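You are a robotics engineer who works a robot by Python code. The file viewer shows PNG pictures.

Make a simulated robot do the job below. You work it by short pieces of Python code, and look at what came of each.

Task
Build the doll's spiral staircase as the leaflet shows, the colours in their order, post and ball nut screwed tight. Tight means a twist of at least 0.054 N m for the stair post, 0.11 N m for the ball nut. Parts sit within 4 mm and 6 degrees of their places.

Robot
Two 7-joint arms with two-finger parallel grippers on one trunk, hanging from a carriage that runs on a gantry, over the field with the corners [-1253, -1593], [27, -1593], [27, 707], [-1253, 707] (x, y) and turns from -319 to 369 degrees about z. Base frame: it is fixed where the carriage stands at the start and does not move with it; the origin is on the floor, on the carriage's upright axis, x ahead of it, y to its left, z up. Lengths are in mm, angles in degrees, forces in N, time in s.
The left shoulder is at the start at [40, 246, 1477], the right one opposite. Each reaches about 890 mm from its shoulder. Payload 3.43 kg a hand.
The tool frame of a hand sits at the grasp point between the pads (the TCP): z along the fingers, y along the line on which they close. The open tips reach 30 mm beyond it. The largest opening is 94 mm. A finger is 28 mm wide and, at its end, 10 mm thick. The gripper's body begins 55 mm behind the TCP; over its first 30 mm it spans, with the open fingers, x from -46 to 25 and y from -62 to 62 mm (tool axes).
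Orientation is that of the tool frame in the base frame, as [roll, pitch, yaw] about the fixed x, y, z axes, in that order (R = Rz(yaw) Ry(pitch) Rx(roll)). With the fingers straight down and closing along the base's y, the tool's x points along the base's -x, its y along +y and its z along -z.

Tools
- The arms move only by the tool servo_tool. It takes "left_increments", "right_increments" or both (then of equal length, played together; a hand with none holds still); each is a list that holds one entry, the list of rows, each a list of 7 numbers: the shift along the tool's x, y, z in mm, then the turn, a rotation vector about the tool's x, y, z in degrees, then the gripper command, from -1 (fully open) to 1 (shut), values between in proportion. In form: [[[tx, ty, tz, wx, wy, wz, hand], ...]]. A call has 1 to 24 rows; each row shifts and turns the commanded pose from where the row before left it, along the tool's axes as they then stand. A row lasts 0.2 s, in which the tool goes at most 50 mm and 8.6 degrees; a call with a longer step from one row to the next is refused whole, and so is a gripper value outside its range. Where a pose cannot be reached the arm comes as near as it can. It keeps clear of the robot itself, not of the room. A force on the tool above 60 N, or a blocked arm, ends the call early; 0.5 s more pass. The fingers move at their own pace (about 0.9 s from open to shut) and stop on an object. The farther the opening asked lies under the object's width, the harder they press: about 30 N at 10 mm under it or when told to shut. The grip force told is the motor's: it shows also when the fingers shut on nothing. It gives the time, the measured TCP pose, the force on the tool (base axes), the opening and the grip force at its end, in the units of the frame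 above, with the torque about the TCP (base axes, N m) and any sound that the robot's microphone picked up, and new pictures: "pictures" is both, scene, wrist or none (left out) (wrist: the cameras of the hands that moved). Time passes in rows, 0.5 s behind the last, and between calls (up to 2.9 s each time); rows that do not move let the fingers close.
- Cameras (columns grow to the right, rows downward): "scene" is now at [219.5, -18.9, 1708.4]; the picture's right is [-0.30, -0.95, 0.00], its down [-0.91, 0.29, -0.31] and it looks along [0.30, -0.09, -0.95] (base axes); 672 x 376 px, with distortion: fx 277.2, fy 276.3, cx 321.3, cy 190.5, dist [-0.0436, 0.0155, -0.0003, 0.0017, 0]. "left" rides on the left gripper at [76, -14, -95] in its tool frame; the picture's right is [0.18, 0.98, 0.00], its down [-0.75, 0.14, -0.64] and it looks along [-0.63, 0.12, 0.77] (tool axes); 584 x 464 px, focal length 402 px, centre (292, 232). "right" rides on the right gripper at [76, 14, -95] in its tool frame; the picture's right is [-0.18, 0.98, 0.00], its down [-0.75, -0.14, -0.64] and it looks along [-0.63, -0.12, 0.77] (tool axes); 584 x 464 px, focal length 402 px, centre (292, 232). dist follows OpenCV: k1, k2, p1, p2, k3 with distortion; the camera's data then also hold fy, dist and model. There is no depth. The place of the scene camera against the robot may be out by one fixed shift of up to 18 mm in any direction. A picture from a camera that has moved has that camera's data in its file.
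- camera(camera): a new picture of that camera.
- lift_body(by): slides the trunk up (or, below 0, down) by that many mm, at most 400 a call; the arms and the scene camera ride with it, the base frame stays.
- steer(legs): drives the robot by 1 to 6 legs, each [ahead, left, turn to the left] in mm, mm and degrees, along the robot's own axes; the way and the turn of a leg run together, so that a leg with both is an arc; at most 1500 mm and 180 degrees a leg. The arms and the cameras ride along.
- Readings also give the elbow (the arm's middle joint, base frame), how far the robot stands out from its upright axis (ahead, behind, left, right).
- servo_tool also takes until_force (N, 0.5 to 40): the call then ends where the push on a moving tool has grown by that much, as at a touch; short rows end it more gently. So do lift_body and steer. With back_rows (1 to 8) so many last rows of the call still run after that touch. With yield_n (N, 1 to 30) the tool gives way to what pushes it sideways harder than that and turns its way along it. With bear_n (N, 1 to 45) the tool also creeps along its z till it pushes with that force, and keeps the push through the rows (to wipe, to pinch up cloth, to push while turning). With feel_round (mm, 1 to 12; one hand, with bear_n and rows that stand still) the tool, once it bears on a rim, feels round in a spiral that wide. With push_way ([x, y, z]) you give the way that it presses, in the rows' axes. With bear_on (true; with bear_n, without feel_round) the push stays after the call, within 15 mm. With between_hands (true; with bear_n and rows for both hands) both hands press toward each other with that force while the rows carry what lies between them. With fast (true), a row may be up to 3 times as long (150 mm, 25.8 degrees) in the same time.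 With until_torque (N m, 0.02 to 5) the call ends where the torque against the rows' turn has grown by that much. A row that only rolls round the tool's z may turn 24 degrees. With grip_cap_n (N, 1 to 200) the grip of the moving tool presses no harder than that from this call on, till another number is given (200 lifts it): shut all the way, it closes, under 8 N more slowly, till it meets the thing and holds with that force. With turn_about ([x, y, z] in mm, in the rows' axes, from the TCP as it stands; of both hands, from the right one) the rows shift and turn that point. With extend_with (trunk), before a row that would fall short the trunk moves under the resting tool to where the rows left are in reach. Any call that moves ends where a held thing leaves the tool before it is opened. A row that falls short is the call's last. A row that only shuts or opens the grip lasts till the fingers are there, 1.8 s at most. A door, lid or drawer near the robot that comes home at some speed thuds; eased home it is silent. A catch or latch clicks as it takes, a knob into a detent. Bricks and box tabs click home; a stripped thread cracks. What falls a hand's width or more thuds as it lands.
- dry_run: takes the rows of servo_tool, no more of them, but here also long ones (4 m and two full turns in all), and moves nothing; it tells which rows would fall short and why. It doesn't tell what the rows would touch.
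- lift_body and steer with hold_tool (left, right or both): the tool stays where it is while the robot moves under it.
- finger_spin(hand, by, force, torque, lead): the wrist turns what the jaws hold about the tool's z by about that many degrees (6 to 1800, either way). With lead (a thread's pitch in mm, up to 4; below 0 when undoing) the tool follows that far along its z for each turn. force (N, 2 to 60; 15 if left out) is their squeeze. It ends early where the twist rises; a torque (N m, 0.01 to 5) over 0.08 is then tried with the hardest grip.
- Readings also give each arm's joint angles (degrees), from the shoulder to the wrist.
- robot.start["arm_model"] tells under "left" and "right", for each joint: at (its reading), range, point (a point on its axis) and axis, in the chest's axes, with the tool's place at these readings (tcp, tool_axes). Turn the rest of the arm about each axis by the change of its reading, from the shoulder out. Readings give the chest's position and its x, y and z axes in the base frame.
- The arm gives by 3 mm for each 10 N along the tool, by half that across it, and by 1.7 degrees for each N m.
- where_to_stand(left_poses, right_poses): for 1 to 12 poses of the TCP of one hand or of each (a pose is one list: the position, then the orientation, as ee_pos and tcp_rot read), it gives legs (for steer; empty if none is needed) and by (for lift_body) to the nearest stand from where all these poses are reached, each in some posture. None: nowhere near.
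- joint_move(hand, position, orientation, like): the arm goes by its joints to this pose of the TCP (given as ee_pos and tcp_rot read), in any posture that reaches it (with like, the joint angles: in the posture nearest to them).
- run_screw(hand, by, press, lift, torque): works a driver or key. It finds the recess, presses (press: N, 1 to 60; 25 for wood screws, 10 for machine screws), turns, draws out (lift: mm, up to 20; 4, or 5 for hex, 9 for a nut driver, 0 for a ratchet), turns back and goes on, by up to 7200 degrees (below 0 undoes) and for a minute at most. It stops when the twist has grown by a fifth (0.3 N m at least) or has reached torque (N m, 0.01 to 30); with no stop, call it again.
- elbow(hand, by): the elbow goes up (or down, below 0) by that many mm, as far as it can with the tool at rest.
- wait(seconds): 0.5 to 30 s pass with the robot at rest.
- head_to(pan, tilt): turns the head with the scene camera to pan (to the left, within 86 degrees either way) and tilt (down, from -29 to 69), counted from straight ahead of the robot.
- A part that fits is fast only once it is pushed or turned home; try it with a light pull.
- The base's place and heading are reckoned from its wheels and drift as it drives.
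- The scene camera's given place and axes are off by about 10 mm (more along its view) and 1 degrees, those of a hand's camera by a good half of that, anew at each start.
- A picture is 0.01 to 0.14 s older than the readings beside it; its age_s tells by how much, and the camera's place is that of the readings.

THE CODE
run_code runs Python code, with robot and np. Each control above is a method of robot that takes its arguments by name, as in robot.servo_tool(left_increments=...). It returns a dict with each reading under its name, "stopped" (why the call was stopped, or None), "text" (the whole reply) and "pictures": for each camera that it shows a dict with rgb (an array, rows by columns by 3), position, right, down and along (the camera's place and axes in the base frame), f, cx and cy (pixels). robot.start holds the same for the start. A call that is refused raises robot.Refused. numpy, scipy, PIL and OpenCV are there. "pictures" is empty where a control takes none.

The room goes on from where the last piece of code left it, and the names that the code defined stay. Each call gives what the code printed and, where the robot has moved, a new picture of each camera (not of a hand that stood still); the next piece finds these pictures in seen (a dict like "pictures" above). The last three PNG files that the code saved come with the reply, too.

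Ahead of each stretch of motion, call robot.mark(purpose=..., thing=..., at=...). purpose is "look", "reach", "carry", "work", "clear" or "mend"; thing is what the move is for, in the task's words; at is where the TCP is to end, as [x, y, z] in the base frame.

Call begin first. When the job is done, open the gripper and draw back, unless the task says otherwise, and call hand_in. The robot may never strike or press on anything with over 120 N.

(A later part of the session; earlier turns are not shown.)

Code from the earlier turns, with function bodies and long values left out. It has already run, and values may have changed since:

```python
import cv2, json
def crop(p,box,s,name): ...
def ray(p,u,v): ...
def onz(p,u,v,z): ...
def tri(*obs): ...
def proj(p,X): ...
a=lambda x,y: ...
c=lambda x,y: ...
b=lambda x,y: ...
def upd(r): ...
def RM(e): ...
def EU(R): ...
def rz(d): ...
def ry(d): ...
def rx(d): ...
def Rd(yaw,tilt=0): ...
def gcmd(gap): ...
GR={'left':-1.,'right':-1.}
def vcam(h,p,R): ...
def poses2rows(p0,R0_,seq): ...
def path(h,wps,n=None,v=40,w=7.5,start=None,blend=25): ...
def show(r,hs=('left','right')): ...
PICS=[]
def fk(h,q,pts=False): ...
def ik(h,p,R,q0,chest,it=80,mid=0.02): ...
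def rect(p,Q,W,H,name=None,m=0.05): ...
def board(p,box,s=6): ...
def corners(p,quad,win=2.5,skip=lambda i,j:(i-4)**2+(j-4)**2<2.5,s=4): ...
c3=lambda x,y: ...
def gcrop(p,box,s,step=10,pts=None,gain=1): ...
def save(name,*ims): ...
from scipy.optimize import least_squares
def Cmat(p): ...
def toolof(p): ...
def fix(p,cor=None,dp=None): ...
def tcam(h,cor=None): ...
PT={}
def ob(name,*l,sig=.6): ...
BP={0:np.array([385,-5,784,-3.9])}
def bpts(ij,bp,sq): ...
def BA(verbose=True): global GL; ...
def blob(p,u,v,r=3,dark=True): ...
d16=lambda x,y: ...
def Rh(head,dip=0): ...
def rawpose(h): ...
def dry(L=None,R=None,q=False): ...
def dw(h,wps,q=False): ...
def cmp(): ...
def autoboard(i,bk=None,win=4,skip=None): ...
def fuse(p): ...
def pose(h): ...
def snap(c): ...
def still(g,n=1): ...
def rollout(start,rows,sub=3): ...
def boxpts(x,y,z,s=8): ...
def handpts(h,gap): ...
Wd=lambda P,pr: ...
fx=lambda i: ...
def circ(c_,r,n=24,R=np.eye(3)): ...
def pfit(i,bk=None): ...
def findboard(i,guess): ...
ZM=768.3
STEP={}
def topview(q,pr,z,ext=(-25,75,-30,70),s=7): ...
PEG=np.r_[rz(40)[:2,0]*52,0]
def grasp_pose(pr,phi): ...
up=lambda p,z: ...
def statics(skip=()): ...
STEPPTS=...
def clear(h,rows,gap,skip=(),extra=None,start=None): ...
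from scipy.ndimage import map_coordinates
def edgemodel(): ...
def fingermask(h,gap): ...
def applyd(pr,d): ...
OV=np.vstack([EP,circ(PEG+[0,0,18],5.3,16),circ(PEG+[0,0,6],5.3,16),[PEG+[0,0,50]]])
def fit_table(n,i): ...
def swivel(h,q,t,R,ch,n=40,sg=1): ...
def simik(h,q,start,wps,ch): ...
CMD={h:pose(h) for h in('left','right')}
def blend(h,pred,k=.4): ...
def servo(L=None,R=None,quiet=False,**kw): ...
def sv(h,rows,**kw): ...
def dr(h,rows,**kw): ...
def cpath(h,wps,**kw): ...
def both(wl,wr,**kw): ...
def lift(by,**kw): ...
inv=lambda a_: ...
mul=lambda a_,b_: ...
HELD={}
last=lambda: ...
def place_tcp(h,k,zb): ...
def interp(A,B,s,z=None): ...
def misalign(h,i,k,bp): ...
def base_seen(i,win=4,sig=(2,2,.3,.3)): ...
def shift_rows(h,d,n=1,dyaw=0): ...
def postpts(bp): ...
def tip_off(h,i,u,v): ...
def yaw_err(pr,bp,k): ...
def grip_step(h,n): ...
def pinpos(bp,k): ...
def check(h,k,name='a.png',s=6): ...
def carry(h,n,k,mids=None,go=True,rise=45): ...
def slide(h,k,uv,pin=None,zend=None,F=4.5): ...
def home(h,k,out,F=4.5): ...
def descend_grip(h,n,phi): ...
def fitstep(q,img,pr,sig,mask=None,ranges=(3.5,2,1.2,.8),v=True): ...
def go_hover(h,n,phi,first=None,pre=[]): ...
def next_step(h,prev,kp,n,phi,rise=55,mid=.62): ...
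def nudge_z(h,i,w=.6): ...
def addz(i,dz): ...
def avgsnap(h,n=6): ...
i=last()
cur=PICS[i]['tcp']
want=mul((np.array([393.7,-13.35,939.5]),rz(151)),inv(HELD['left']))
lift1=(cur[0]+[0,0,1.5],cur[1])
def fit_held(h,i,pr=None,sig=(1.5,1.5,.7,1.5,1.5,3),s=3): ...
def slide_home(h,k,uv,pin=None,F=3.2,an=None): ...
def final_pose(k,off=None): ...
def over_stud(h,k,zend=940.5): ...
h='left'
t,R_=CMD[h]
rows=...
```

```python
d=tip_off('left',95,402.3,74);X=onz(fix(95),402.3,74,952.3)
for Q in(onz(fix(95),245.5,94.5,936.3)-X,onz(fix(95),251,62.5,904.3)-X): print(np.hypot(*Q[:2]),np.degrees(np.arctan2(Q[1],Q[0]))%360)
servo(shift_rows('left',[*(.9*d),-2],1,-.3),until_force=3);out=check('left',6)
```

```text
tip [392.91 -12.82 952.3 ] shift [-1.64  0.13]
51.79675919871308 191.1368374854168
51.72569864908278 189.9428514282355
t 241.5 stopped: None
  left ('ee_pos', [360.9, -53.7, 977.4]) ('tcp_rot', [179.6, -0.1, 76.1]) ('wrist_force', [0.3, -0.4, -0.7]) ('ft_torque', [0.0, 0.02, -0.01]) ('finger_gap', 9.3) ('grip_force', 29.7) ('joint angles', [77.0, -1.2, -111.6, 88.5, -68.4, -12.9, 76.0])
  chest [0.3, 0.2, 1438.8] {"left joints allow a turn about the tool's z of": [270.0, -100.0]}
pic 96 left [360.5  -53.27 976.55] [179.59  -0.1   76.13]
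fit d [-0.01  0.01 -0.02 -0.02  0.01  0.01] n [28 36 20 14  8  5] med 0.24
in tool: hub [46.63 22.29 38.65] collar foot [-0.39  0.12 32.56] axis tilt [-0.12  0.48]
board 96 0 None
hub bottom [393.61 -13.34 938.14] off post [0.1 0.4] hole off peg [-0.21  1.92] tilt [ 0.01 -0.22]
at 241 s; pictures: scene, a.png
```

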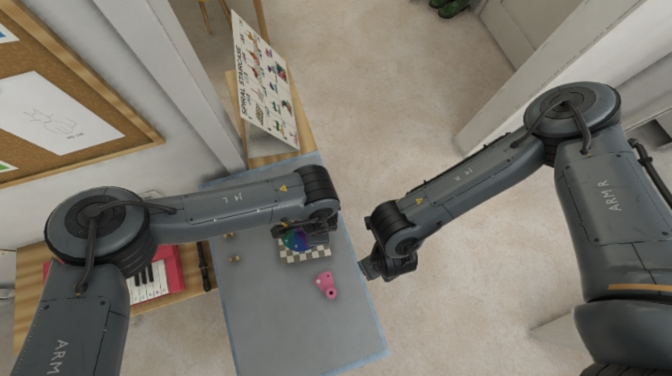

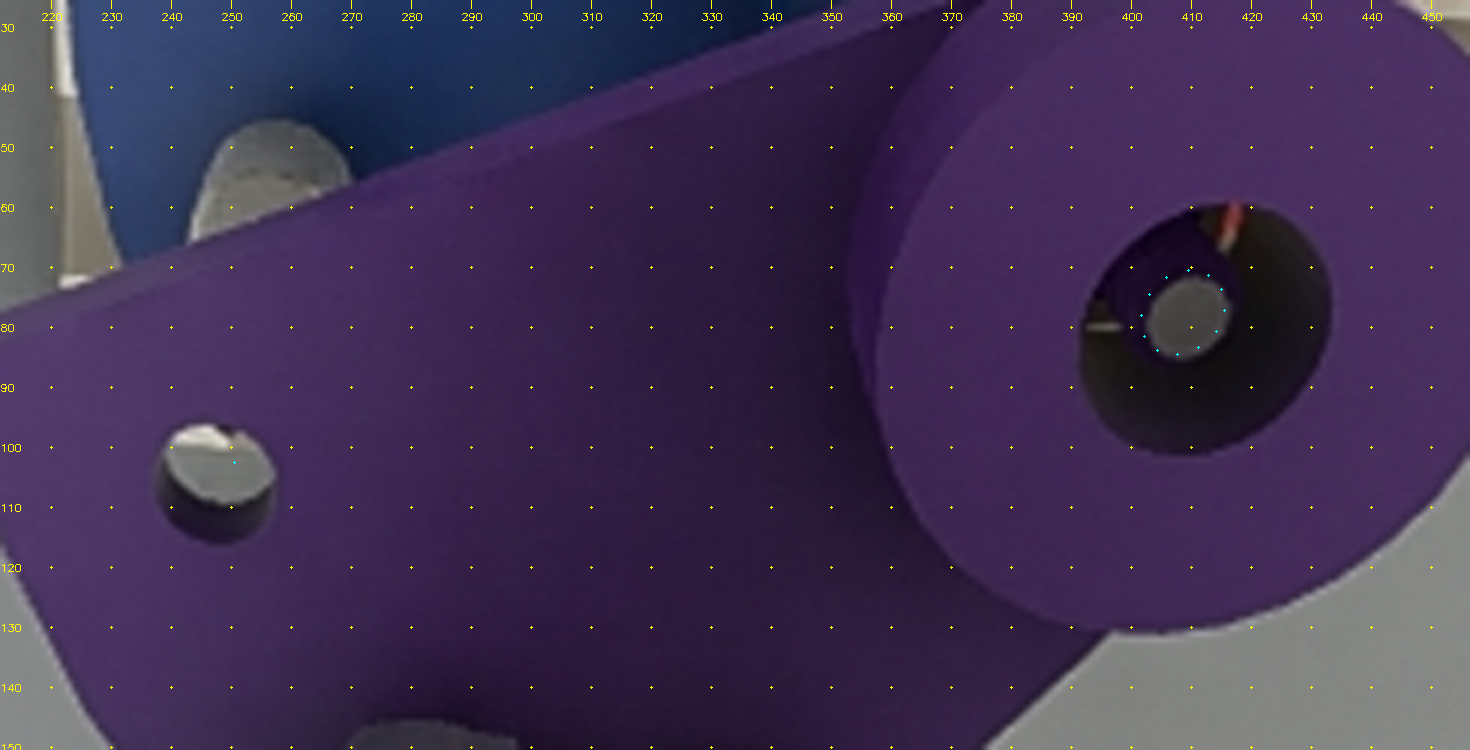

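```python
def straight_home(h,k,uv,pin,F=3.3):
    i=last();d=tip_off(h,i,*uv);pr=mul(PICS[i]['tcp'],HELD[h]);X=onz(fix(i),*uv,952.3)
    Q=onz(fix(i),*pin,828.3+18*k)-X;an=np.degrees(np.arctan2(Q[1],Q[0]))
    dy=(an+.4-np.degrees(np.arctan2(pr[1][1,0],pr[1][0,0]))+180)%360-180;print('pin',np.hypot(*Q[:2]),an%360,'dyaw',dy)
    zf=796.3+18*k;z=pr[0][2];rows=shift_rows(h,[*(.8*d),-.7],1,.7*dy)+shift_rows(h,[0,0,-7],4);rest=z-7.7-zf-3
    if rest>0: rows+=shift_rows(h,[0,0,-rest],int(np.ceil(rest/5)))
    rows+=shift_rows(h,[0,0,-6],4)
    sv(h,rows,until_force=F);o=check(h,k,s=5);print('height left',o[1][0][2]-zf);return o
out=straight_home('left',6,(409.4,78.3),(250.5,96.5))
```

```text
tip [393.76 -13.94 952.3 ] shift [ 0.15 -0.55]
pin 51.52819135720816 189.96028990105773 dyaw -0.47372546974099805
t 244.6 stopped: None
  left ('ee_pos', [359.0, -53.9, 942.7]) ('tcp_rot', [179.5, -0.2, 76.1]) ('wrist_force', [1.3, -0.4, 2.8]) ('ft_torque', [0.0, -0.09, -0.03]) ('finger_gap', 9.3) ('grip_force', 30.1) ('joint angles', [73.4, -2.5, -114.1, 83.8, -65.0, -14.7, 72.7])
  chest [0.5, 0.2, 1438.9] {"left joints allow a turn about the tool's z of": [270.0, -110.0]}
pic 97 left [359.2  -54.11 941.37] [179.35  -0.18  76.05]
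fit d [-0.01 -0.01 -0.01 -0.04  0.04  0.02] n [27 37 17 14 14  5] med 0.20
in tool: hub [46.39 22.92 38.38] collar foot [-0.34  0.06 32.54] axis tilt [-0.35  0.31]
board 97 0 None
hub bottom [393.08 -14.6  903.4 ] off post [-0.43 -0.86] hole off peg [-0.89  1.47] tilt [-0.45 -0.44]
height left -0.8966229742508176
at 245 s; pictures: scene, left, a.png
```

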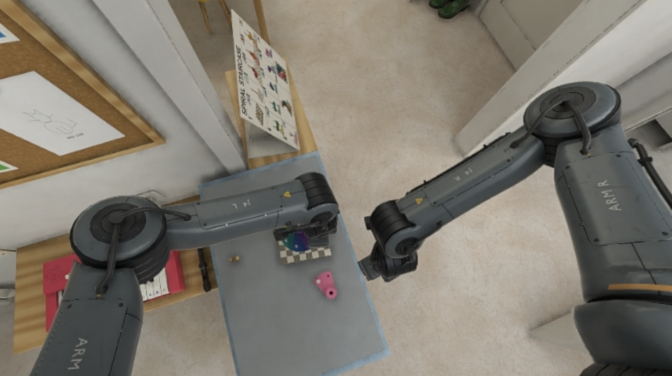

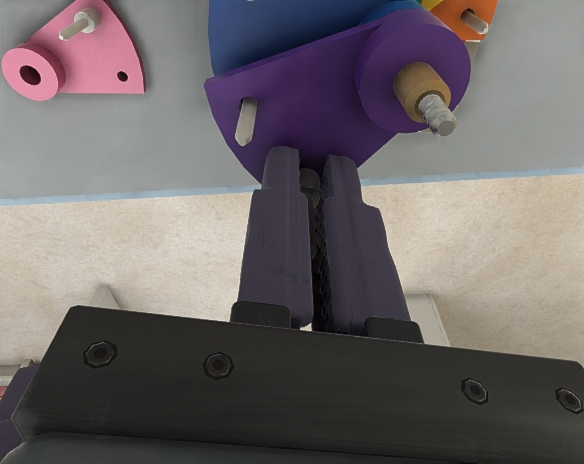

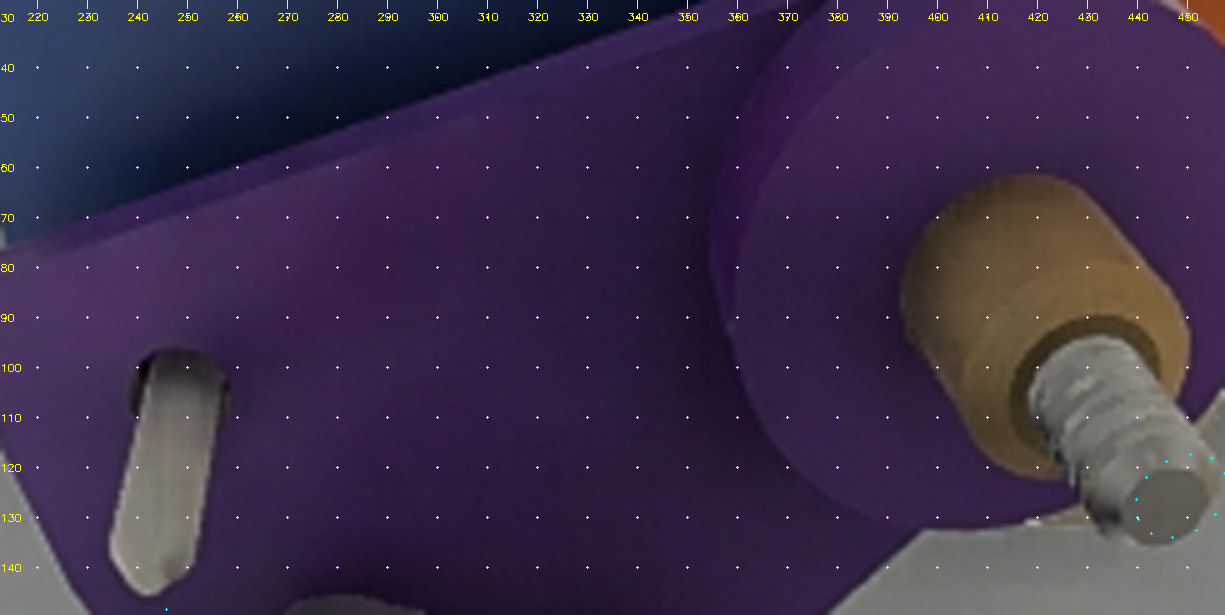

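```python
def final_pose(k):
    bp=BP[max(BP)];return np.r_[bp[:2],bp[2]+12+18*k],rz(bp[3]-40+40*k+(-2.0 if k>=6 else -1.3 if k>=3 else 0))
STEP['purple']=final_pose(6);HELD.pop('left');t,Rl=CMD['left']
snap('right');fit_table('pink',last())
hub=STEP['pink'][0];B=PT['ball'];print(hub,B)
wl=[(t+[0,0,62],Rl,gcmd(24),25),([430,40,1008],Rd(256),gcmd(44)),(up(B,925),Rd(256))]
wr=[(CMD['right'][0]+[-5,10,0],Rd(191),gcmd(48),3),(up(hub,918),Rd(191.2))]
L,R=both(wl,wr,v=36);L=still(gcmd(24))+L;R=still(GR['right'])+R
print(clear('left',L,24),clear('right',R,48))
if dry(L,R):
    robot.mark(purpose='reach',thing='pink step',at=up(hub,805.5).tolist())
    if not servo(L,R)['stopped']:
        lift(-62);snap('left');snap('right');im=fit_table('pink',last())
        u,v=proj(fix(last()-1),B)[0]
        save('a.png',im,gcrop(PICS[-2],(u-50,v-60,u+50,v+50),7))
```

```text
pic 98 right [ 237.82 -168.94  962.08] [-179.87   -0.06   11.  ]
fit d [ 0.43  0.07 -0.   -0.   -0.   -0.15] n [28 40 20 28 18  9] med 0.11
[195.24 -46.23 768.3 ] [565.55 232.09 791.57]
[1, 5, 8, 9, 19, 23, 26, 47, 75, 92, 108, 132, 112, 96, 91] [126, 126, 126, 125, 125, 125, 125, 124, 118, 105, 94, 86, 81, 78, 76]
every row is in reach
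t 248.5 stopped: None
  left ('ee_pos', [564.8, 230.4, 927.0]) ('tcp_rot', [-179.8, -0.1, 76.1]) ('wrist_force', [-0.4, 0.5, -0.3]) ('ft_torque', [0.02, -0.03, 0.02]) ('finger_gap', 43.6) ('grip_force', 0.0) ('joint angles', [77.6, 20.6, -120.1, 57.8, -54.6, 7.3, 28.6])
  right ('ee_pos', [196.8, -45.7, 918.4]) ('tcp_rot', [-179.9, -0.1, 11.1]) ('wrist_force', [-0.3, 0.0, 0.1]) ('ft_torque', [0.0, 0.01, -0.01]) ('finger_gap', 49.7) ('grip_force', 0.1) ('joint angles', [66.1, 9.3, -122.6, 113.6, -64.9, -35.8, 2.1])
  chest [0.0, 0.2, 1438.5] {"left joints allow a turn about the tool's z of": [220.0, -360.0], "right joints allow a turn about the tool's z of": [180.0, -190.0]}
t 249.8 stopped: None
  left ('ee_pos', [566.0, 231.3, 865.2]) ('tcp_rot', [-179.9, -0.1, 76.2]) ('wrist_force', [-0.1, 0.1, 0.1]) ('ft_torque', [0.02, 0.01, 0.02]) ('finger_gap', 43.6) ('grip_force', 0.1) ('joint angles', [77.9, 20.5, -121.0, 58.0, -54.0, 7.7, 29.2])
  right ('ee_pos', [197.0, -44.7, 857.6]) ('tcp_rot', [-179.9, -0.1, 11.1]) ('wrist_force', [-0.6, -0.7, 0.1]) ('ft_torque', [-0.01, 0.02, -0.01]) ('finger_gap', 49.7) ('grip_force', 0.1) ('joint angles', [66.6, 9.2, -123.2, 113.8, -64.3, -35.7, 2.2])
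  chest [-0.1, -0.2, 1378.5] {}
pic 99 left [565.97 230.59 864.97] [-179.91   -0.08   76.09]
pic 100 right [196.66 -45.84 856.99] [-179.87   -0.06   11.02]
fit d [-1.63  0.1  -0.    0.   -0.    0.08] n [28 40 10  0 15 12] med 0.17
at 250 s; pictures: scene, right, left, a.png
```

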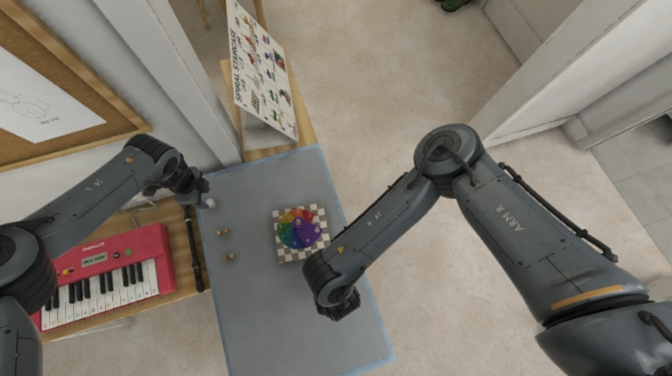

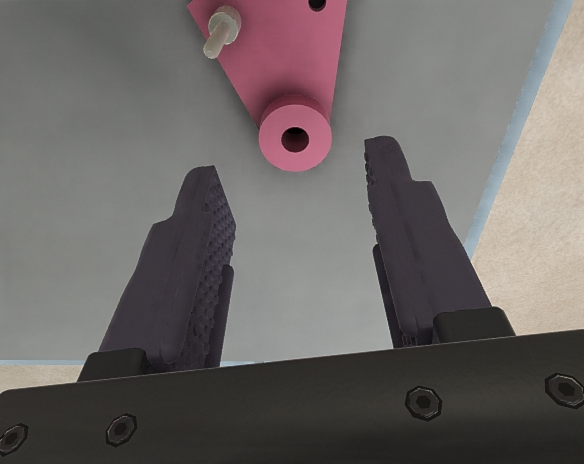

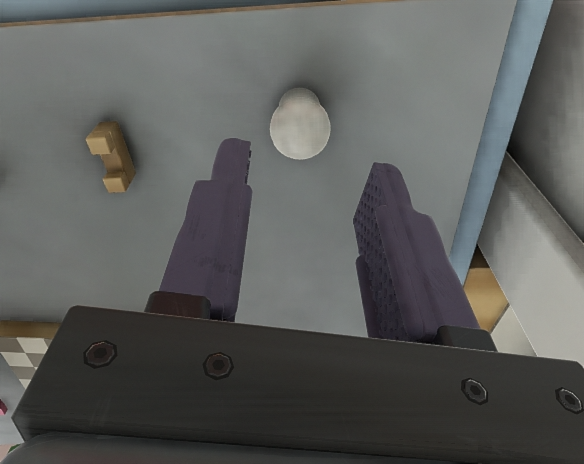

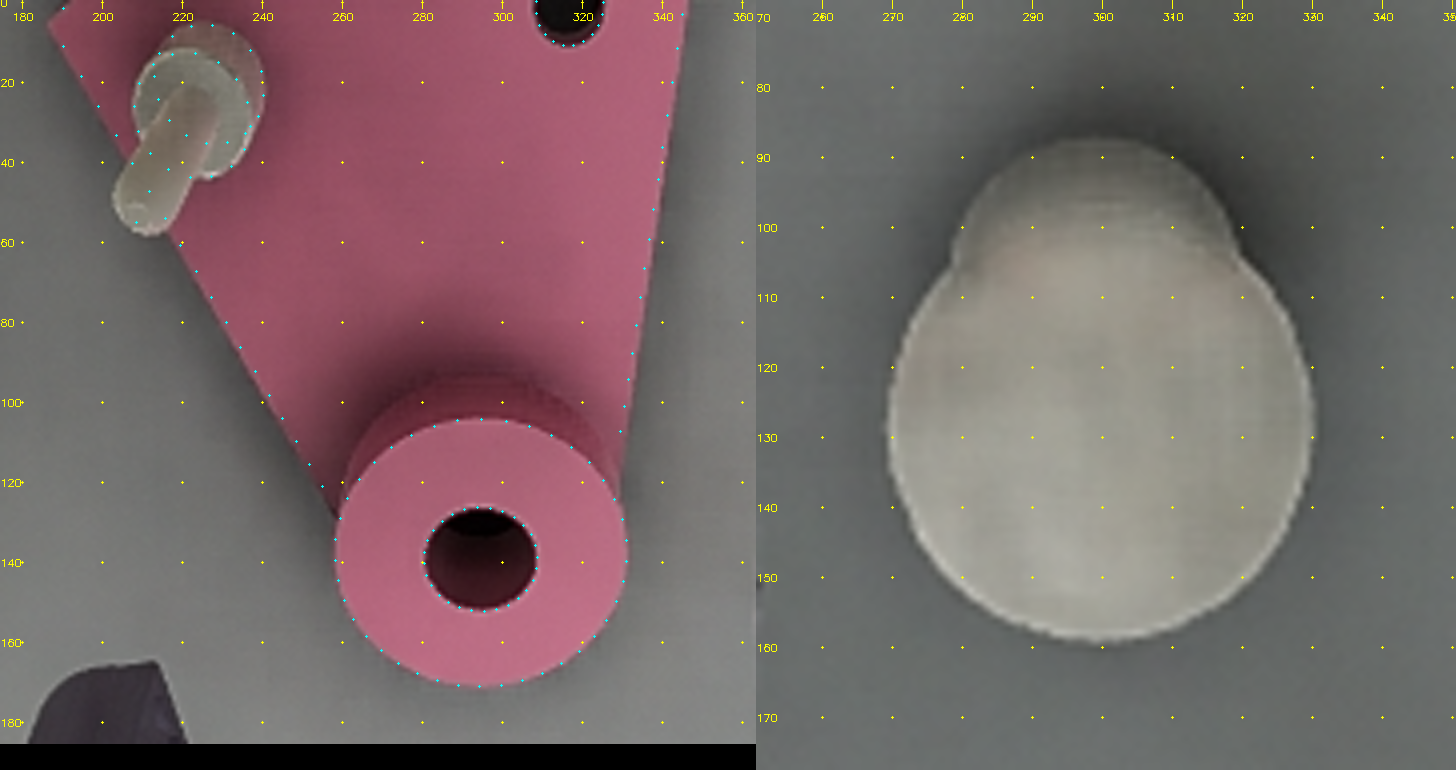

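```python
h='right';hub=STEP['pink'][0];an=np.degrees(np.arctan2(STEP['pink'][1][1,0],STEP['pink'][1][0,0]));Rg=Rd(an+200)
g=up(hub,805.5)-Rg@[2.5,0,0]
rows=cpath(h,[(up(g,842),Rg),(g,Rg)],v=20)
if dr(h,rows):
    sv(h,rows);p=snap(h);im1=fit_table('pink',last());rel=mul(inv(p['tcp']),STEP['pink']);print(rel[0])
    e=rel[0]-[2.5,0,37.2];e[np.abs(e)<[2,.6,.9]]=0
    if np.abs(e).max()<4:
        r=sv(h,([[*map(float,e),0,0,0,GR[h]]] if np.any(e) else [])+still(1,2));snap(h)
        save('a.png',fit_held(h,last(),(rel[0]-e,rel[1])))
        if 29<r['right_finger_gap']<33:
            tp=place_tcp(h,7,958.5);c0=CMD[h]
            rows=cpath(h,[(c0[0]+[0,0,14],c0[1],1,22),(up(c0[0],900),interp(c0,tp,.25)[1]),(up(interp(c0,tp,.35)[0],1006),interp(c0,tp,.6)[1]),interp(c0,tp,.95,1005),tp+(1,20)],w=8.3)
            cl=clear(h,rows,31,('pink',),Wd(STEPPTS,HELD[h]));print(len(rows),cl,clear(h,rows,31,('pink',)))
            if dr(h,rows) and min(cl)>=3 and min(cl[:-2])>=8:
                robot.mark(purpose='carry',thing='pink step',at=place_tcp(h,7,922.3)[0].tolist())
                sv(h,rows);snap(h);save('b.png',fit_held(h,last()));bp=base_seen(last());pr=misalign(h,last(),7,bp)
                save('c.png',gcrop(PICS[-1],(230,0,390,230),5,10,pts=proj(fix(last()),[BP[2][:3]+[0,0,168],pinpos(BP[2],7),pinpos(BP[2],7)-[0,0,32]])))
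```

```text
every row is in reach
t 251.0 stopped: None
  right ('ee_pos', [192.4, -46.2, 802.7]) ('tcp_rot', [-179.9, -0.1, 11.1]) ('wrist_force', [0.5, 0.1, -0.7]) ('ft_torque', [0.03, -0.02, 0.01]) ('finger_gap', 49.7) ('grip_force', 0.1) ('joint angles', [61.2, 8.6, -126.7, 104.9, -56.2, -37.6, -6.8])
  chest [-0.2, -0.2, 1378.5] {"right joints allow a turn about the tool's z of": [360.0, -180.0]}
pic 101 right [192.25 -45.96 802.66] [-179.91   -0.06   11.05]
fit d [ 0.7  -0.34 -0.    0.   -0.    0.03] n [28 40 20  4 16 13] med 0.29
[ 1.92  0.88 34.37]
t 252.1 stopped: None
  right ('ee_pos', [191.2, -46.5, 807.2]) ('tcp_rot', [-179.8, -0.1, 11.1]) ('wrist_force', [0.6, -0.4, 0.1]) ('ft_torque', [-0.01, 0.01, 0.01]) ('finger_gap', 30.9) ('grip_force', 29.8) ('joint angles', [61.6, 8.9, -126.5, 105.8, -56.7, -37.7, -6.3])
  chest [-0.2, -0.2, 1378.4] {'left_mean force': [-0.35, -0.27, -0.26], 'right_mean force': [-0.06, 0.21, -0.46], "right joints allow a turn about the tool's z of": [210.0, -180.0]}
pic 102 right [191.71 -46.72 807.03] [-179.82   -0.05   11.05]
fit d [-0.01  0.01 -0.05 -0.07  0.01  0.01] n [28 20 18  3 13 11] med 0.23
in tool: hub [ 2.57  0.11 38.19] collar foot [ 51.36 -17.8   31.97] axis tilt [-0.44 -0.49]
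17 [48, 48, 53, 65, 74, 60, 49, 43, 43, 45, 37, 26, 15, 13, 13, 10, 4] [41, 41, 48, 63, 76, 87, 84, 72, 67, 62, 53, 41, 29, 27, 23, 21, 19]
every row is in reach
t 256.0 stopped: None
  right ('ee_pos', [395.2, -11.4, 996.1]) ('tcp_rot', [-179.6, 0.3, -109.2]) ('wrist_force', [-0.7, 0.3, 0.1]) ('ft_torque', [-0.01, -0.01, -0.01]) ('finger_gap', 30.9) ('grip_force', 30.0) ('joint angles', [89.1, 10.5, -110.0, 101.5, -70.2, -5.2, 109.5])
  chest [0.7, 0.3, 1377.6] {"right joints allow a turn about the tool's z of": [60.0, -300.0]}
pic 103 right [395.12 -11.47 995.87] [-179.64    0.29 -109.2 ]
fit d [-0.03 -0.01 -0.08  0.03  0.07 -0.01] n [26 18 18  3 13 11] med 0.19
in tool: hub [ 2.4   0.07 38.39] collar foot [ 51.22 -17.8   32.25] axis tilt [-0.34 -0.47]
board 103 0 None
hub bottom [394.56 -13.61 957.47] off post [1.05 0.13] hole off peg [-0.16  1.09] tilt [0.11 0.01]
at 256 s; pictures: scene, right, a.png, b.png, c.png
```

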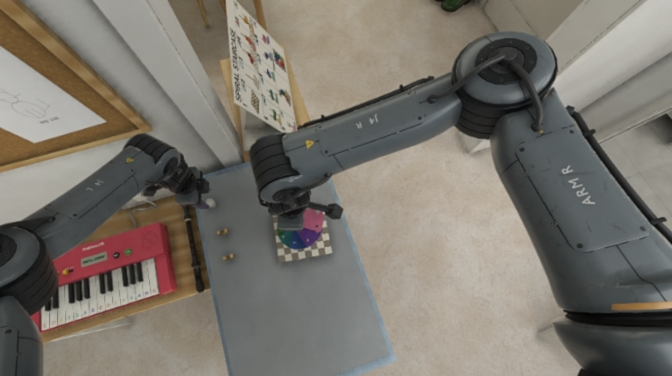

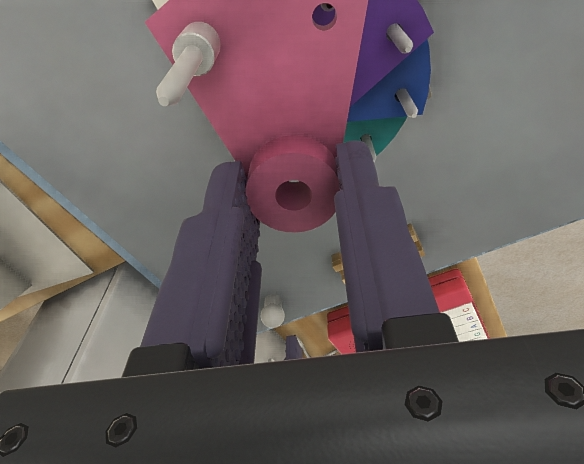

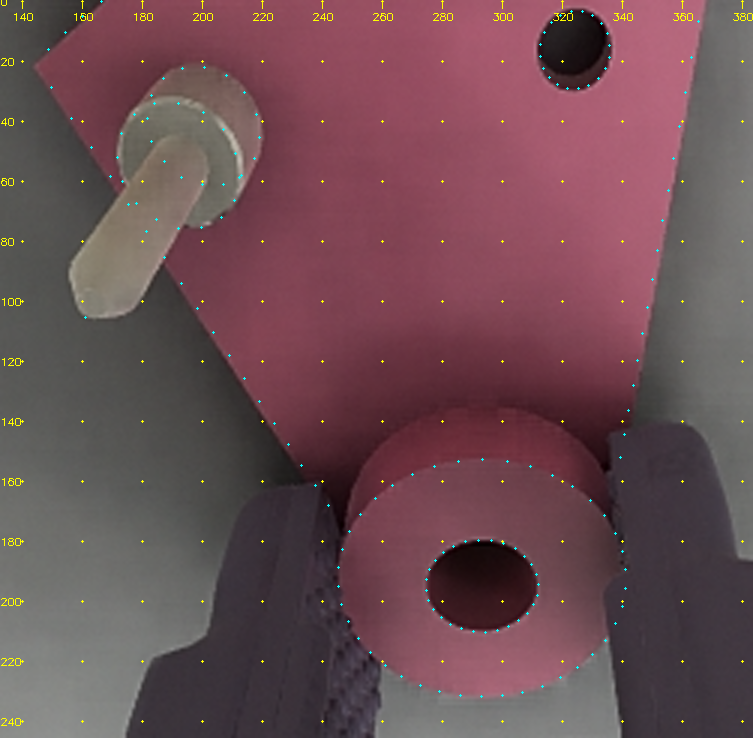

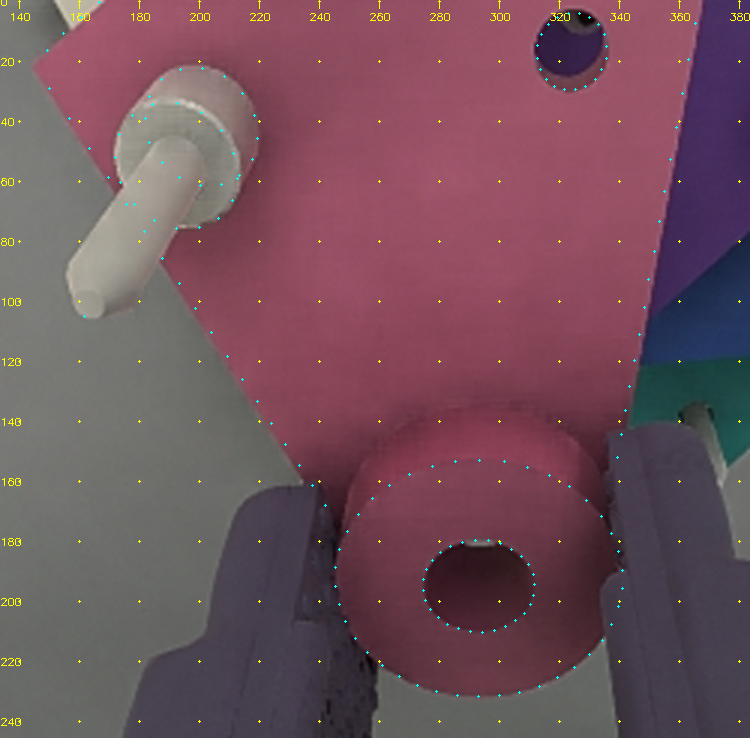

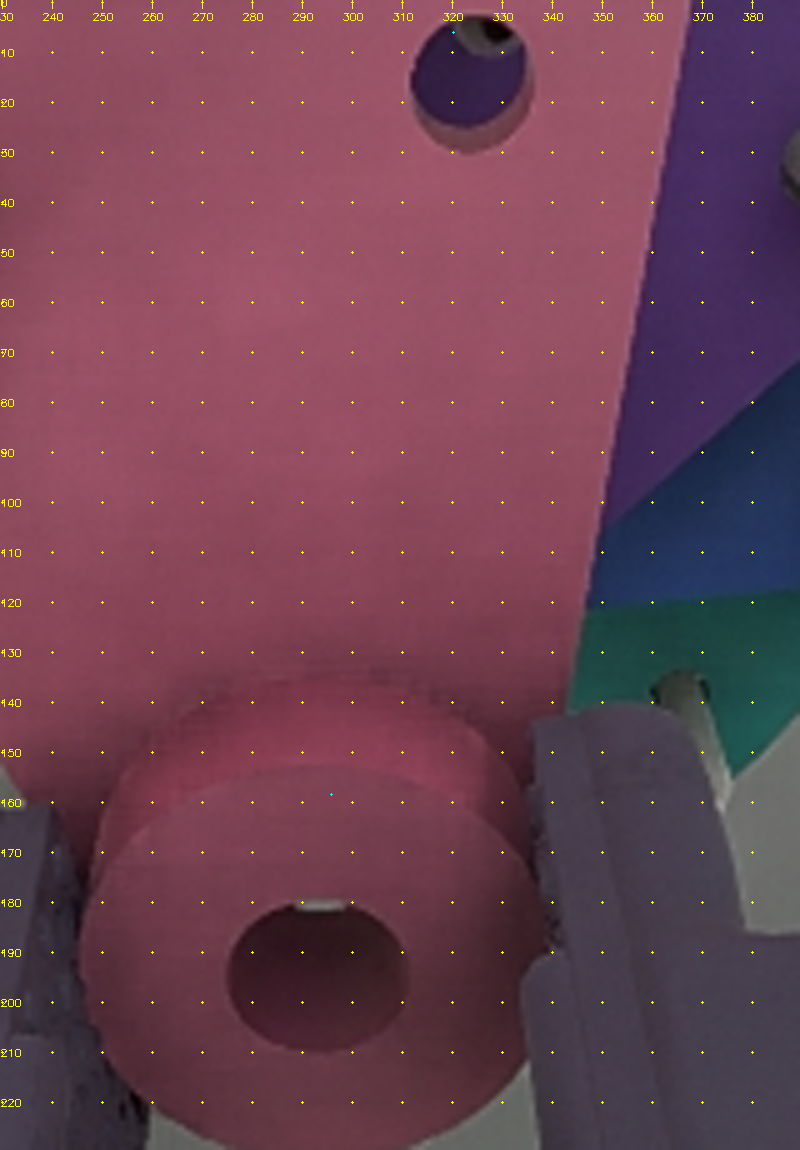

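```python
Q=onz(fix(103),328.5,5,953.8);C=BP[2][:3];print(Q,np.hypot(*(Q-C)[:2]),np.degrees(np.arctan2(*(Q-C)[1::-1]))%360,Wd(np.array([52,0,0.]),pr))
u=(Q-C)[:2]/np.hypot(*(Q-C)[:2]);hubw=C[:2]+.5*u*(np.hypot(*(Q-C)[:2])-52)
dy=(np.degrees(np.arctan2(u[1],u[0]))+.2-np.degrees(np.arctan2(pr[1][1,0],pr[1][0,0]))+180)%360-180;d=hubw-pr[0][:2];print(d,dy)
rows=shift_rows(h,[*(.8*d),-1.5],1,dy)+shift_rows(h,[0,0,-(pr[0][2]-1.5-939)],6)
sv(h,rows,until_force=3.3);avgsnap(h);fit_held(h,last());pr=misalign(h,last(),7,BP[2])
save('c.png',gcrop(PICS[-1],(260,165,330,225),12,10,gain=1.6,pts=proj(fix(last()),circ(BP[2][:3]+[0,0,168],2.1,12))),gcrop(PICS[-1],(290,0,360,60),12,10,gain=1.3))
```

```text
[359.71 -53.96 953.8 ] 52.53145424758378 229.96321382080978 [361.73 -53.94 957.55]
[-1.22 -0.33] -0.6842676219218333
t 257.7 stopped: None
  right ('ee_pos', [393.0, -10.5, 977.5]) ('tcp_rot', [-179.6, 0.3, -110.0]) ('wrist_force', [-0.3, 0.5, -1.1]) ('ft_torque', [-0.02, -0.03, -0.02]) ('finger_gap', 30.9) ('grip_force', 29.6) ('joint angles', [87.2, 10.0, -111.0, 100.0, -69.1, -6.9, 109.3])
  chest [0.7, 0.3, 1377.6] {"right joints allow a turn about the tool's z of": [60.0, -300.0]}
pic 104 right [393.81 -10.93 977.95] [-179.55    0.32 -109.96]
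fit d [-0.   -0.01 -0.    0.04  0.   -0.01] n [28 17 18  3 13 11] med 0.17
in tool: hub [ 2.39  0.06 38.41] collar foot [ 51.21 -17.8   32.25] axis tilt [-0.35 -0.44]
hub bottom [393.29 -13.06 939.53] off post [-0.21  0.68] hole off peg [-1.97  2.09] tilt [-0.    0.03]
at 258 s; pictures: scene, right, c.png
```

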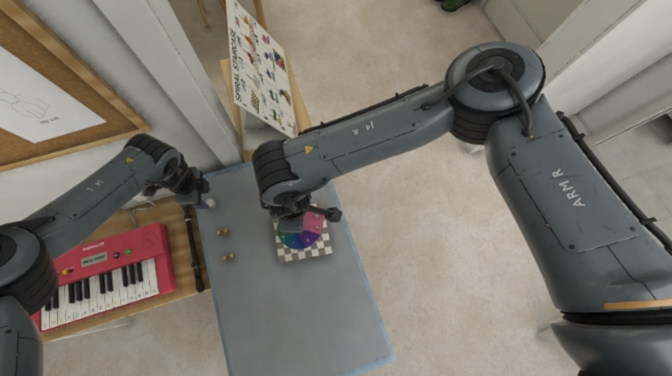

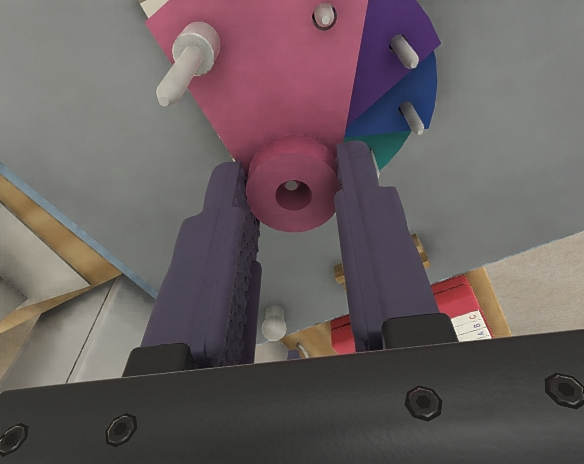

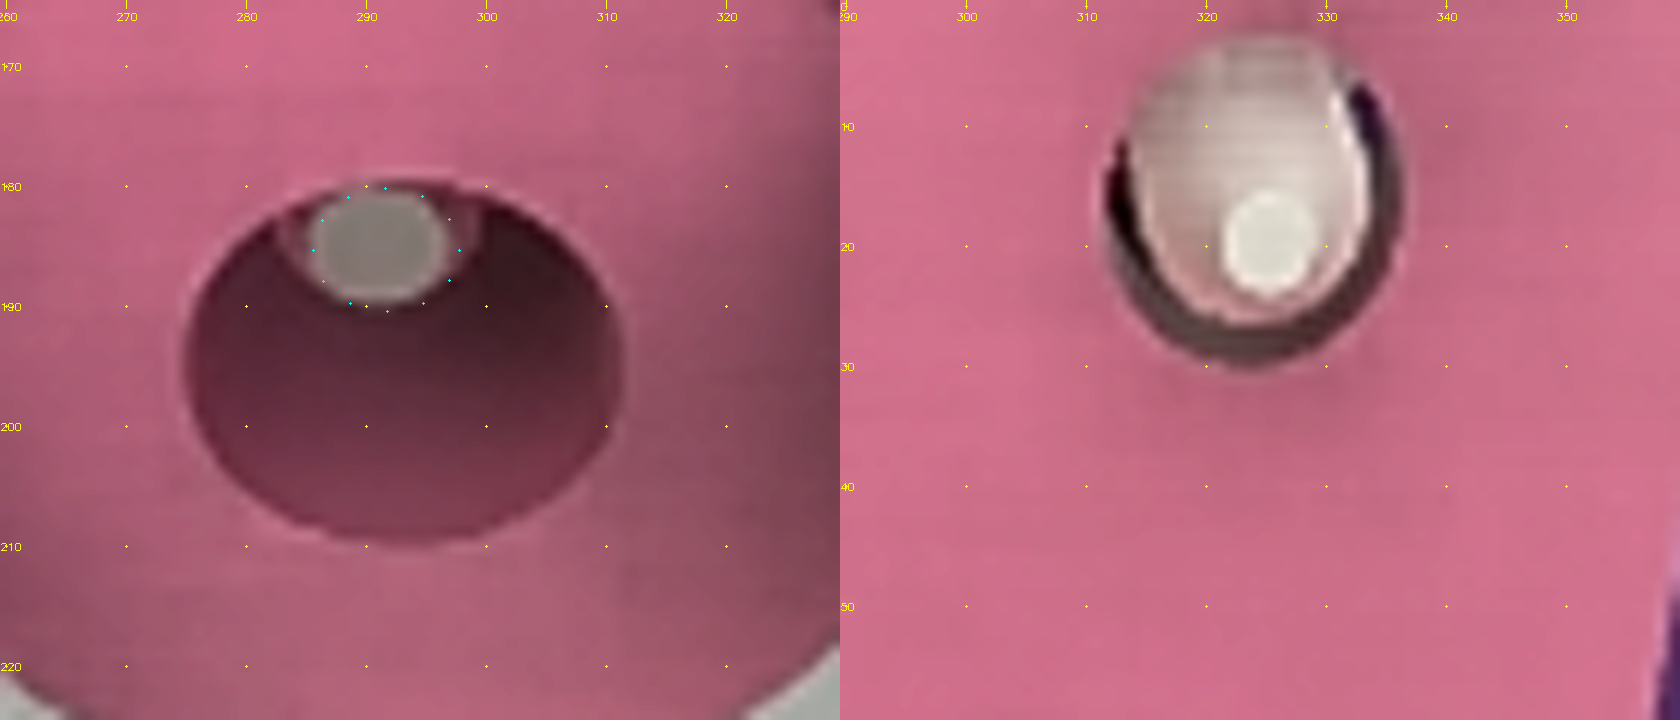

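```python
out=straight_home('right',7,(291,184.7),(325.2,19.7),F=4.5)
```

```text
tip [393.57 -14.1  952.3 ] shift [ 0.28 -1.05]
pin 52.574178907521166 229.62100717308297 dyaw -0.049985806578746406
t 260.7 stopped: stopped in row 11 (right hand): the force on the tool changed by as much as was asked; the commanded pose now lies on the row's line, as far along as the tool got
  right ('ee_pos', [393.7, -12.9, 961.1]) ('tcp_rot', [-179.6, 0.3, -110.0]) ('wrist_force', [0.3, 0.1, -0.3]) ('ft_torque', [-0.03, 0.0, 0.01]) ('finger_gap', 30.9) ('grip_force', 30.6) ('joint angles', [85.4, 9.7, -112.1, 98.2, -67.8, -8.2, 107.9])
  chest [0.7, 0.3, 1377.6] {"right joints allow a turn about the tool's z of": [70.0, -300.0], 'stopped in row 11 (right hand)': "the force on the tool changed by as much as was asked; the commanded pose now lies on the row's line, as far along as the tool got"}
pic 105 right [394.49 -12.55 960.88] [-179.56    0.3  -110.01]
fit d [ 0.    0.01  0.02 -0.02 -0.02  0.02] n [28 18 14  3 13 11] med 0.24
in tool: hub [ 2.57  0.15 38.13] collar foot [ 51.36 -17.83  32.07] axis tilt [-0.3  -0.62]
board 105 0 None
hub bottom [393.82 -14.83 922.74] off post [ 0.32 -1.09] hole off peg [-1.39  0.28] tilt [ 0.17 -0.06]
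height left 0.4402520918688424
at 261 s; pictures: scene, right, a.png
```

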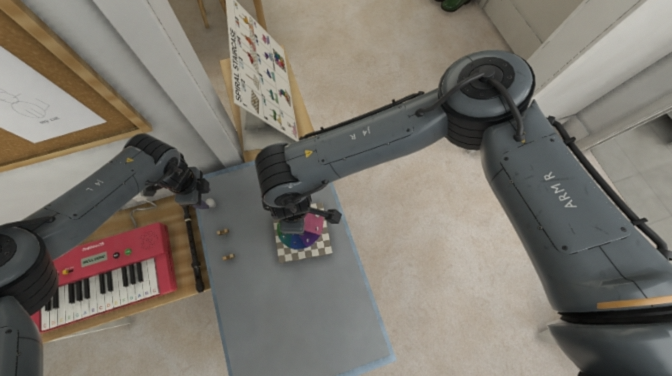

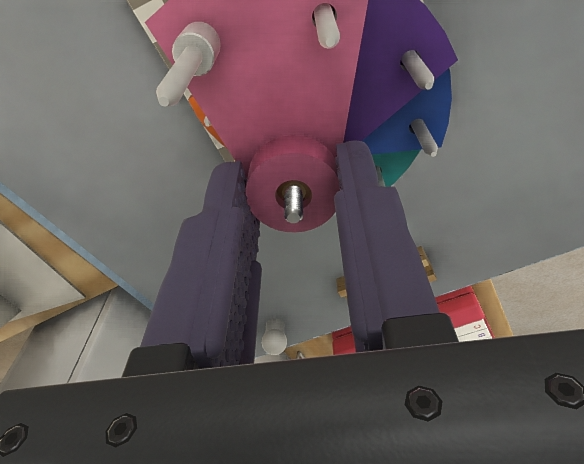

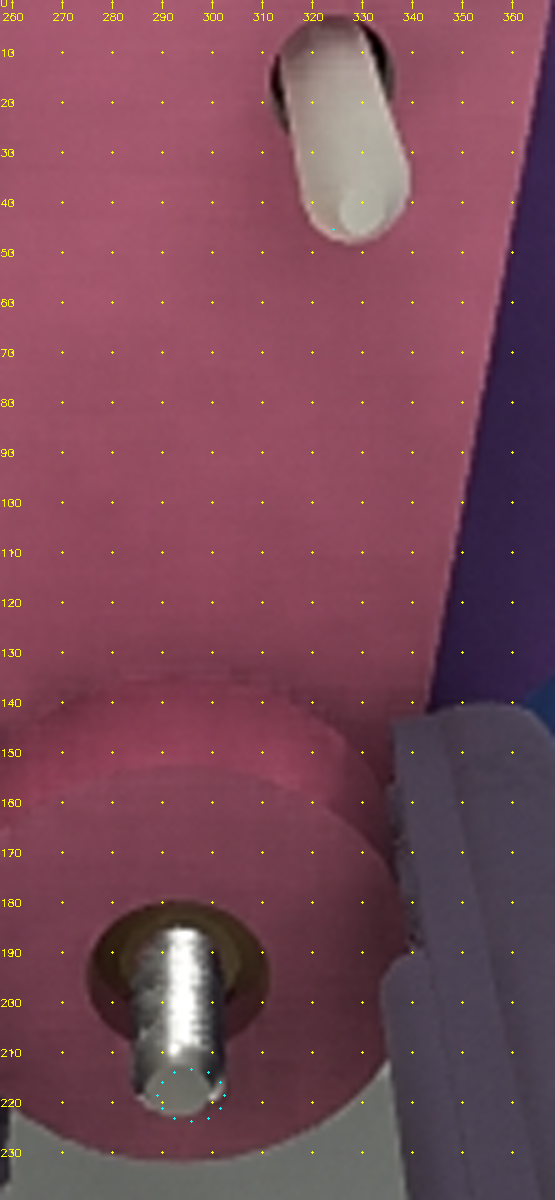

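```python
BP[2][:2]=[393.6,-14.1];STEP['pink']=final_pose(7);HELD.pop('right')
def sph(q,c_,r,n=48):
    v=c_-q['position'];D=np.linalg.norm(v);w=v/D;a_=np.cross(w,q['right']);a_/=np.linalg.norm(a_)
    return circ(c_-w*r*r/D,r*np.sqrt(1-(r/D)**2),n,np.array([a_,np.cross(w,a_),w]).T)
def fitball(q,img,c_,r,mask=None,sig=(5,5,5,2),down=np.array([0,0,-1.])):
    g=cv2.GaussianBlur(img.astype(np.float32).mean(2),(0,0),.6);x=np.zeros(4)
    for rg in(2.5,1.2,.8):
        ts=np.arange(-rg,rg+.01,.05);uv=np.stack([proj(q,sph(q,c_+x[:3],r+x[3]+t)) for t in ts],1)
        ok=((sph(q,c_,r)-c_)@down)<np.percentile((sph(q,c_,r)-c_)@down,68)
        if mask is not None: ok&=mask[uv[...,1].astype(int).clip(0,463),uv[...,0].astype(int).clip(0,583)].max(1)==0
        gr=-np.gradient(map_coordinates(g,[uv[...,1],uv[...,0]],order=3),axis=1);k=gr.argmax(1);ok&=(k>0)&(k<len(ts)-1)
        D=np.array([ray(q,*u)[1] for u in uv[np.arange(len(k)),k][ok]])
        x=least_squares(lambda x:np.r_[(np.linalg.norm(np.cross(D,c_+x[:3]-q['position']),axis=1)-r-x[3])/.15,x/np.array(sig)],x,loss='soft_l1').x
    return c_+x[:3],r+x[3],ok.sum()
obs=[]
for i in(5,11,48,52,63,65,99):
    c_,r_,n=fitball(fix(i),PICS[i]['rgb'],PT['ball'],14,sig=(5,5,.01,2));print(i,c_,round(r_,2),n);obs.append((fix(i),*proj(fix(i),c_)[0]))
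B,e=tri(*obs);print(B,e)
ims=[]
for i in(48,65,99,104):
    q=fix(i);u,v=proj(q,B)[0];M=np.vstack([sph(q,B,13.5,30),circ(up(B,ZM),10,24)])
    ims.append(gcrop(PICS[i],(u-36,v-50,u+36,v+40),6,20,pts=proj(q,M)))
save('a.png',*ims)
```

```text
5 [565.87 232.23 791.57] 14.03 32
11 [565.47 232.32 791.57] 13.96 32
48 [563.55 232.66 791.57] 14.14 32
52 [564.59 231.95 791.57] 14.03 32
63 [564.77 231.45 791.57] 14.01 32
65 [564.16 230.9  791.57] 13.94 31
99 [564.61 232.   791.57] 13.94 32
[564.85 232.17 791.37] [1.0, 0.7, 1.4, 0.4, 0.4, 0.5, 0.3]
at 261 s; pictures: a.png
```

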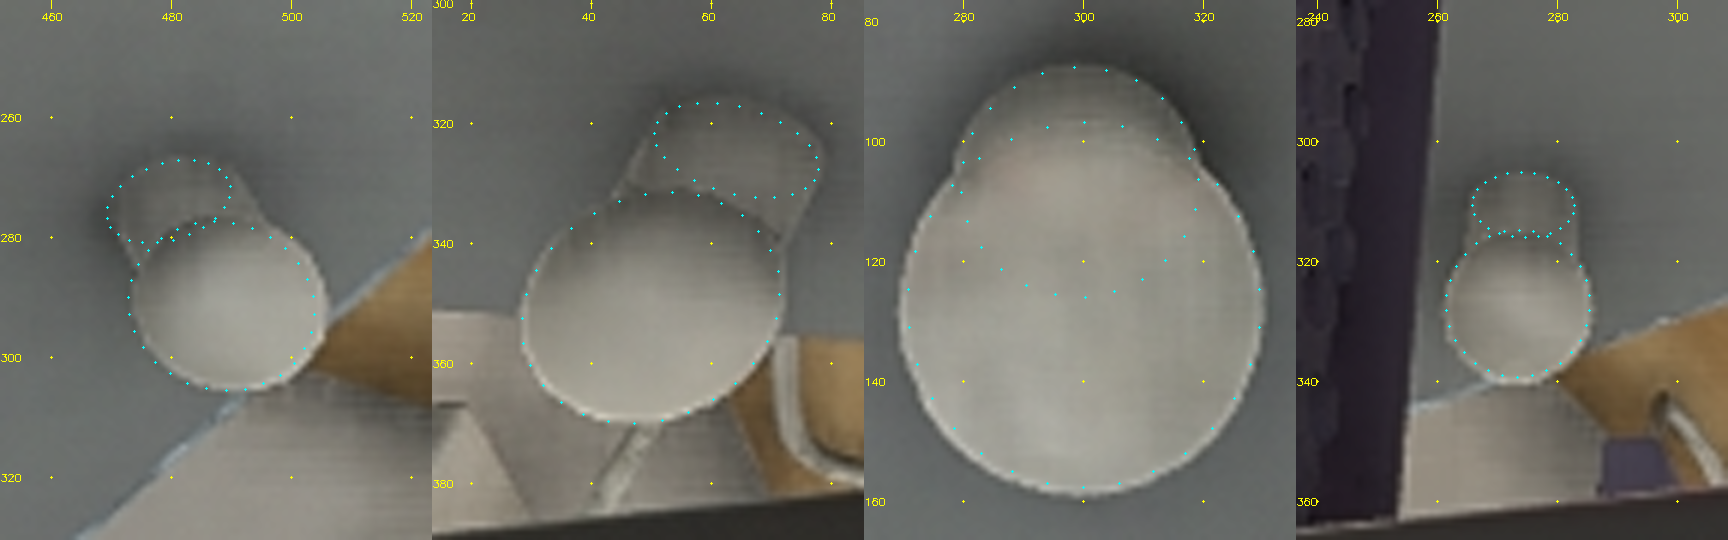

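```python
C=BP[2][:3];HR=37.5;uR=rz(HR)[:,0];t,Rr=CMD['right'];RS=Rd(HR,35)
wr=[(t+[0,0,55],Rr,gcmd(44),25),(up(C-70*uR,1015),Rd(50,15)),(up(C-122*uR,952),RS)]
gb=up(B,808.4)
wl=[(up(gb,850),Rd(256),None,10),(gb,Rd(256),None,10)]
L,R=both(wl,wr,v=32);L=still(GR['left'])+L;R=still(gcmd(44))+R
cl=clear('right',R,44);print(cl)
if dry(L,R) and min(cl[3:])>=8:
    robot.mark(purpose='reach',thing='ball nut',at=gb.tolist())
    servo(L,R);pr_=snap('right');p=snap('left')
    c_,r_,n=fitball(fix(p),p['rgb'],B,14,fingermask('left',p['gap']),sig=(5,5,.5,.05));bt=Wd(c_,inv(p['tcp']));print(c_,r_,n,'in tool',bt)
    save('a.png',gcrop(p,(240,130,380,270),6,20,pts=proj(fix(p),np.vstack([sph(fix(p),c_,14,30),circ(c_-[0,0,23],10)]))))
```

```text
[3, 5, 11, 28, 17, 13, 17, 20, 18, 23, 28]
every row is in reach
t 264.0 stopped: None
  left ('ee_pos', [563.7, 231.6, 807.3]) ('tcp_rot', [-179.9, -0.1, 76.2]) ('wrist_force', [0.5, 0.1, -0.4]) ('ft_torque', [0.01, -0.01, -0.02]) ('finger_gap', 43.6) ('grip_force', 0.1) ('joint angles', [70.6, 14.9, -122.8, 45.0, -49.7, 10.6, 25.7])
  right ('ee_pos', [298.2, -85.8, 953.1]) ('tcp_rot', [-180.0, 34.8, -142.6]) ('wrist_force', [1.4, -0.9, 0.7]) ('ft_torque', [-0.02, -0.02, 0.0]) ('finger_gap', 43.7) ('grip_force', 0.0) ('joint angles', [64.2, 48.1, -121.0, 133.9, -5.6, -58.7, 85.5])
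  chest [0.7, 0.3, 1377.3] {"left joints allow a turn about the tool's z of": [210.0, -360.0], "right joints allow a turn about the tool's z of": [180.0, -280.0]}
pic 106 right [298.1  -86.47 952.1 ] [-179.94   34.82 -142.69]
pic 107 left [564.61 232.38 807.48] [-179.81   -0.13   76.1 ]
[564.92 232.74 792.2 ] 14.04185621986635 26 in tool [ 0.38  0.26 15.28]
at 264 s; pictures: scene, right, left, a.png
```

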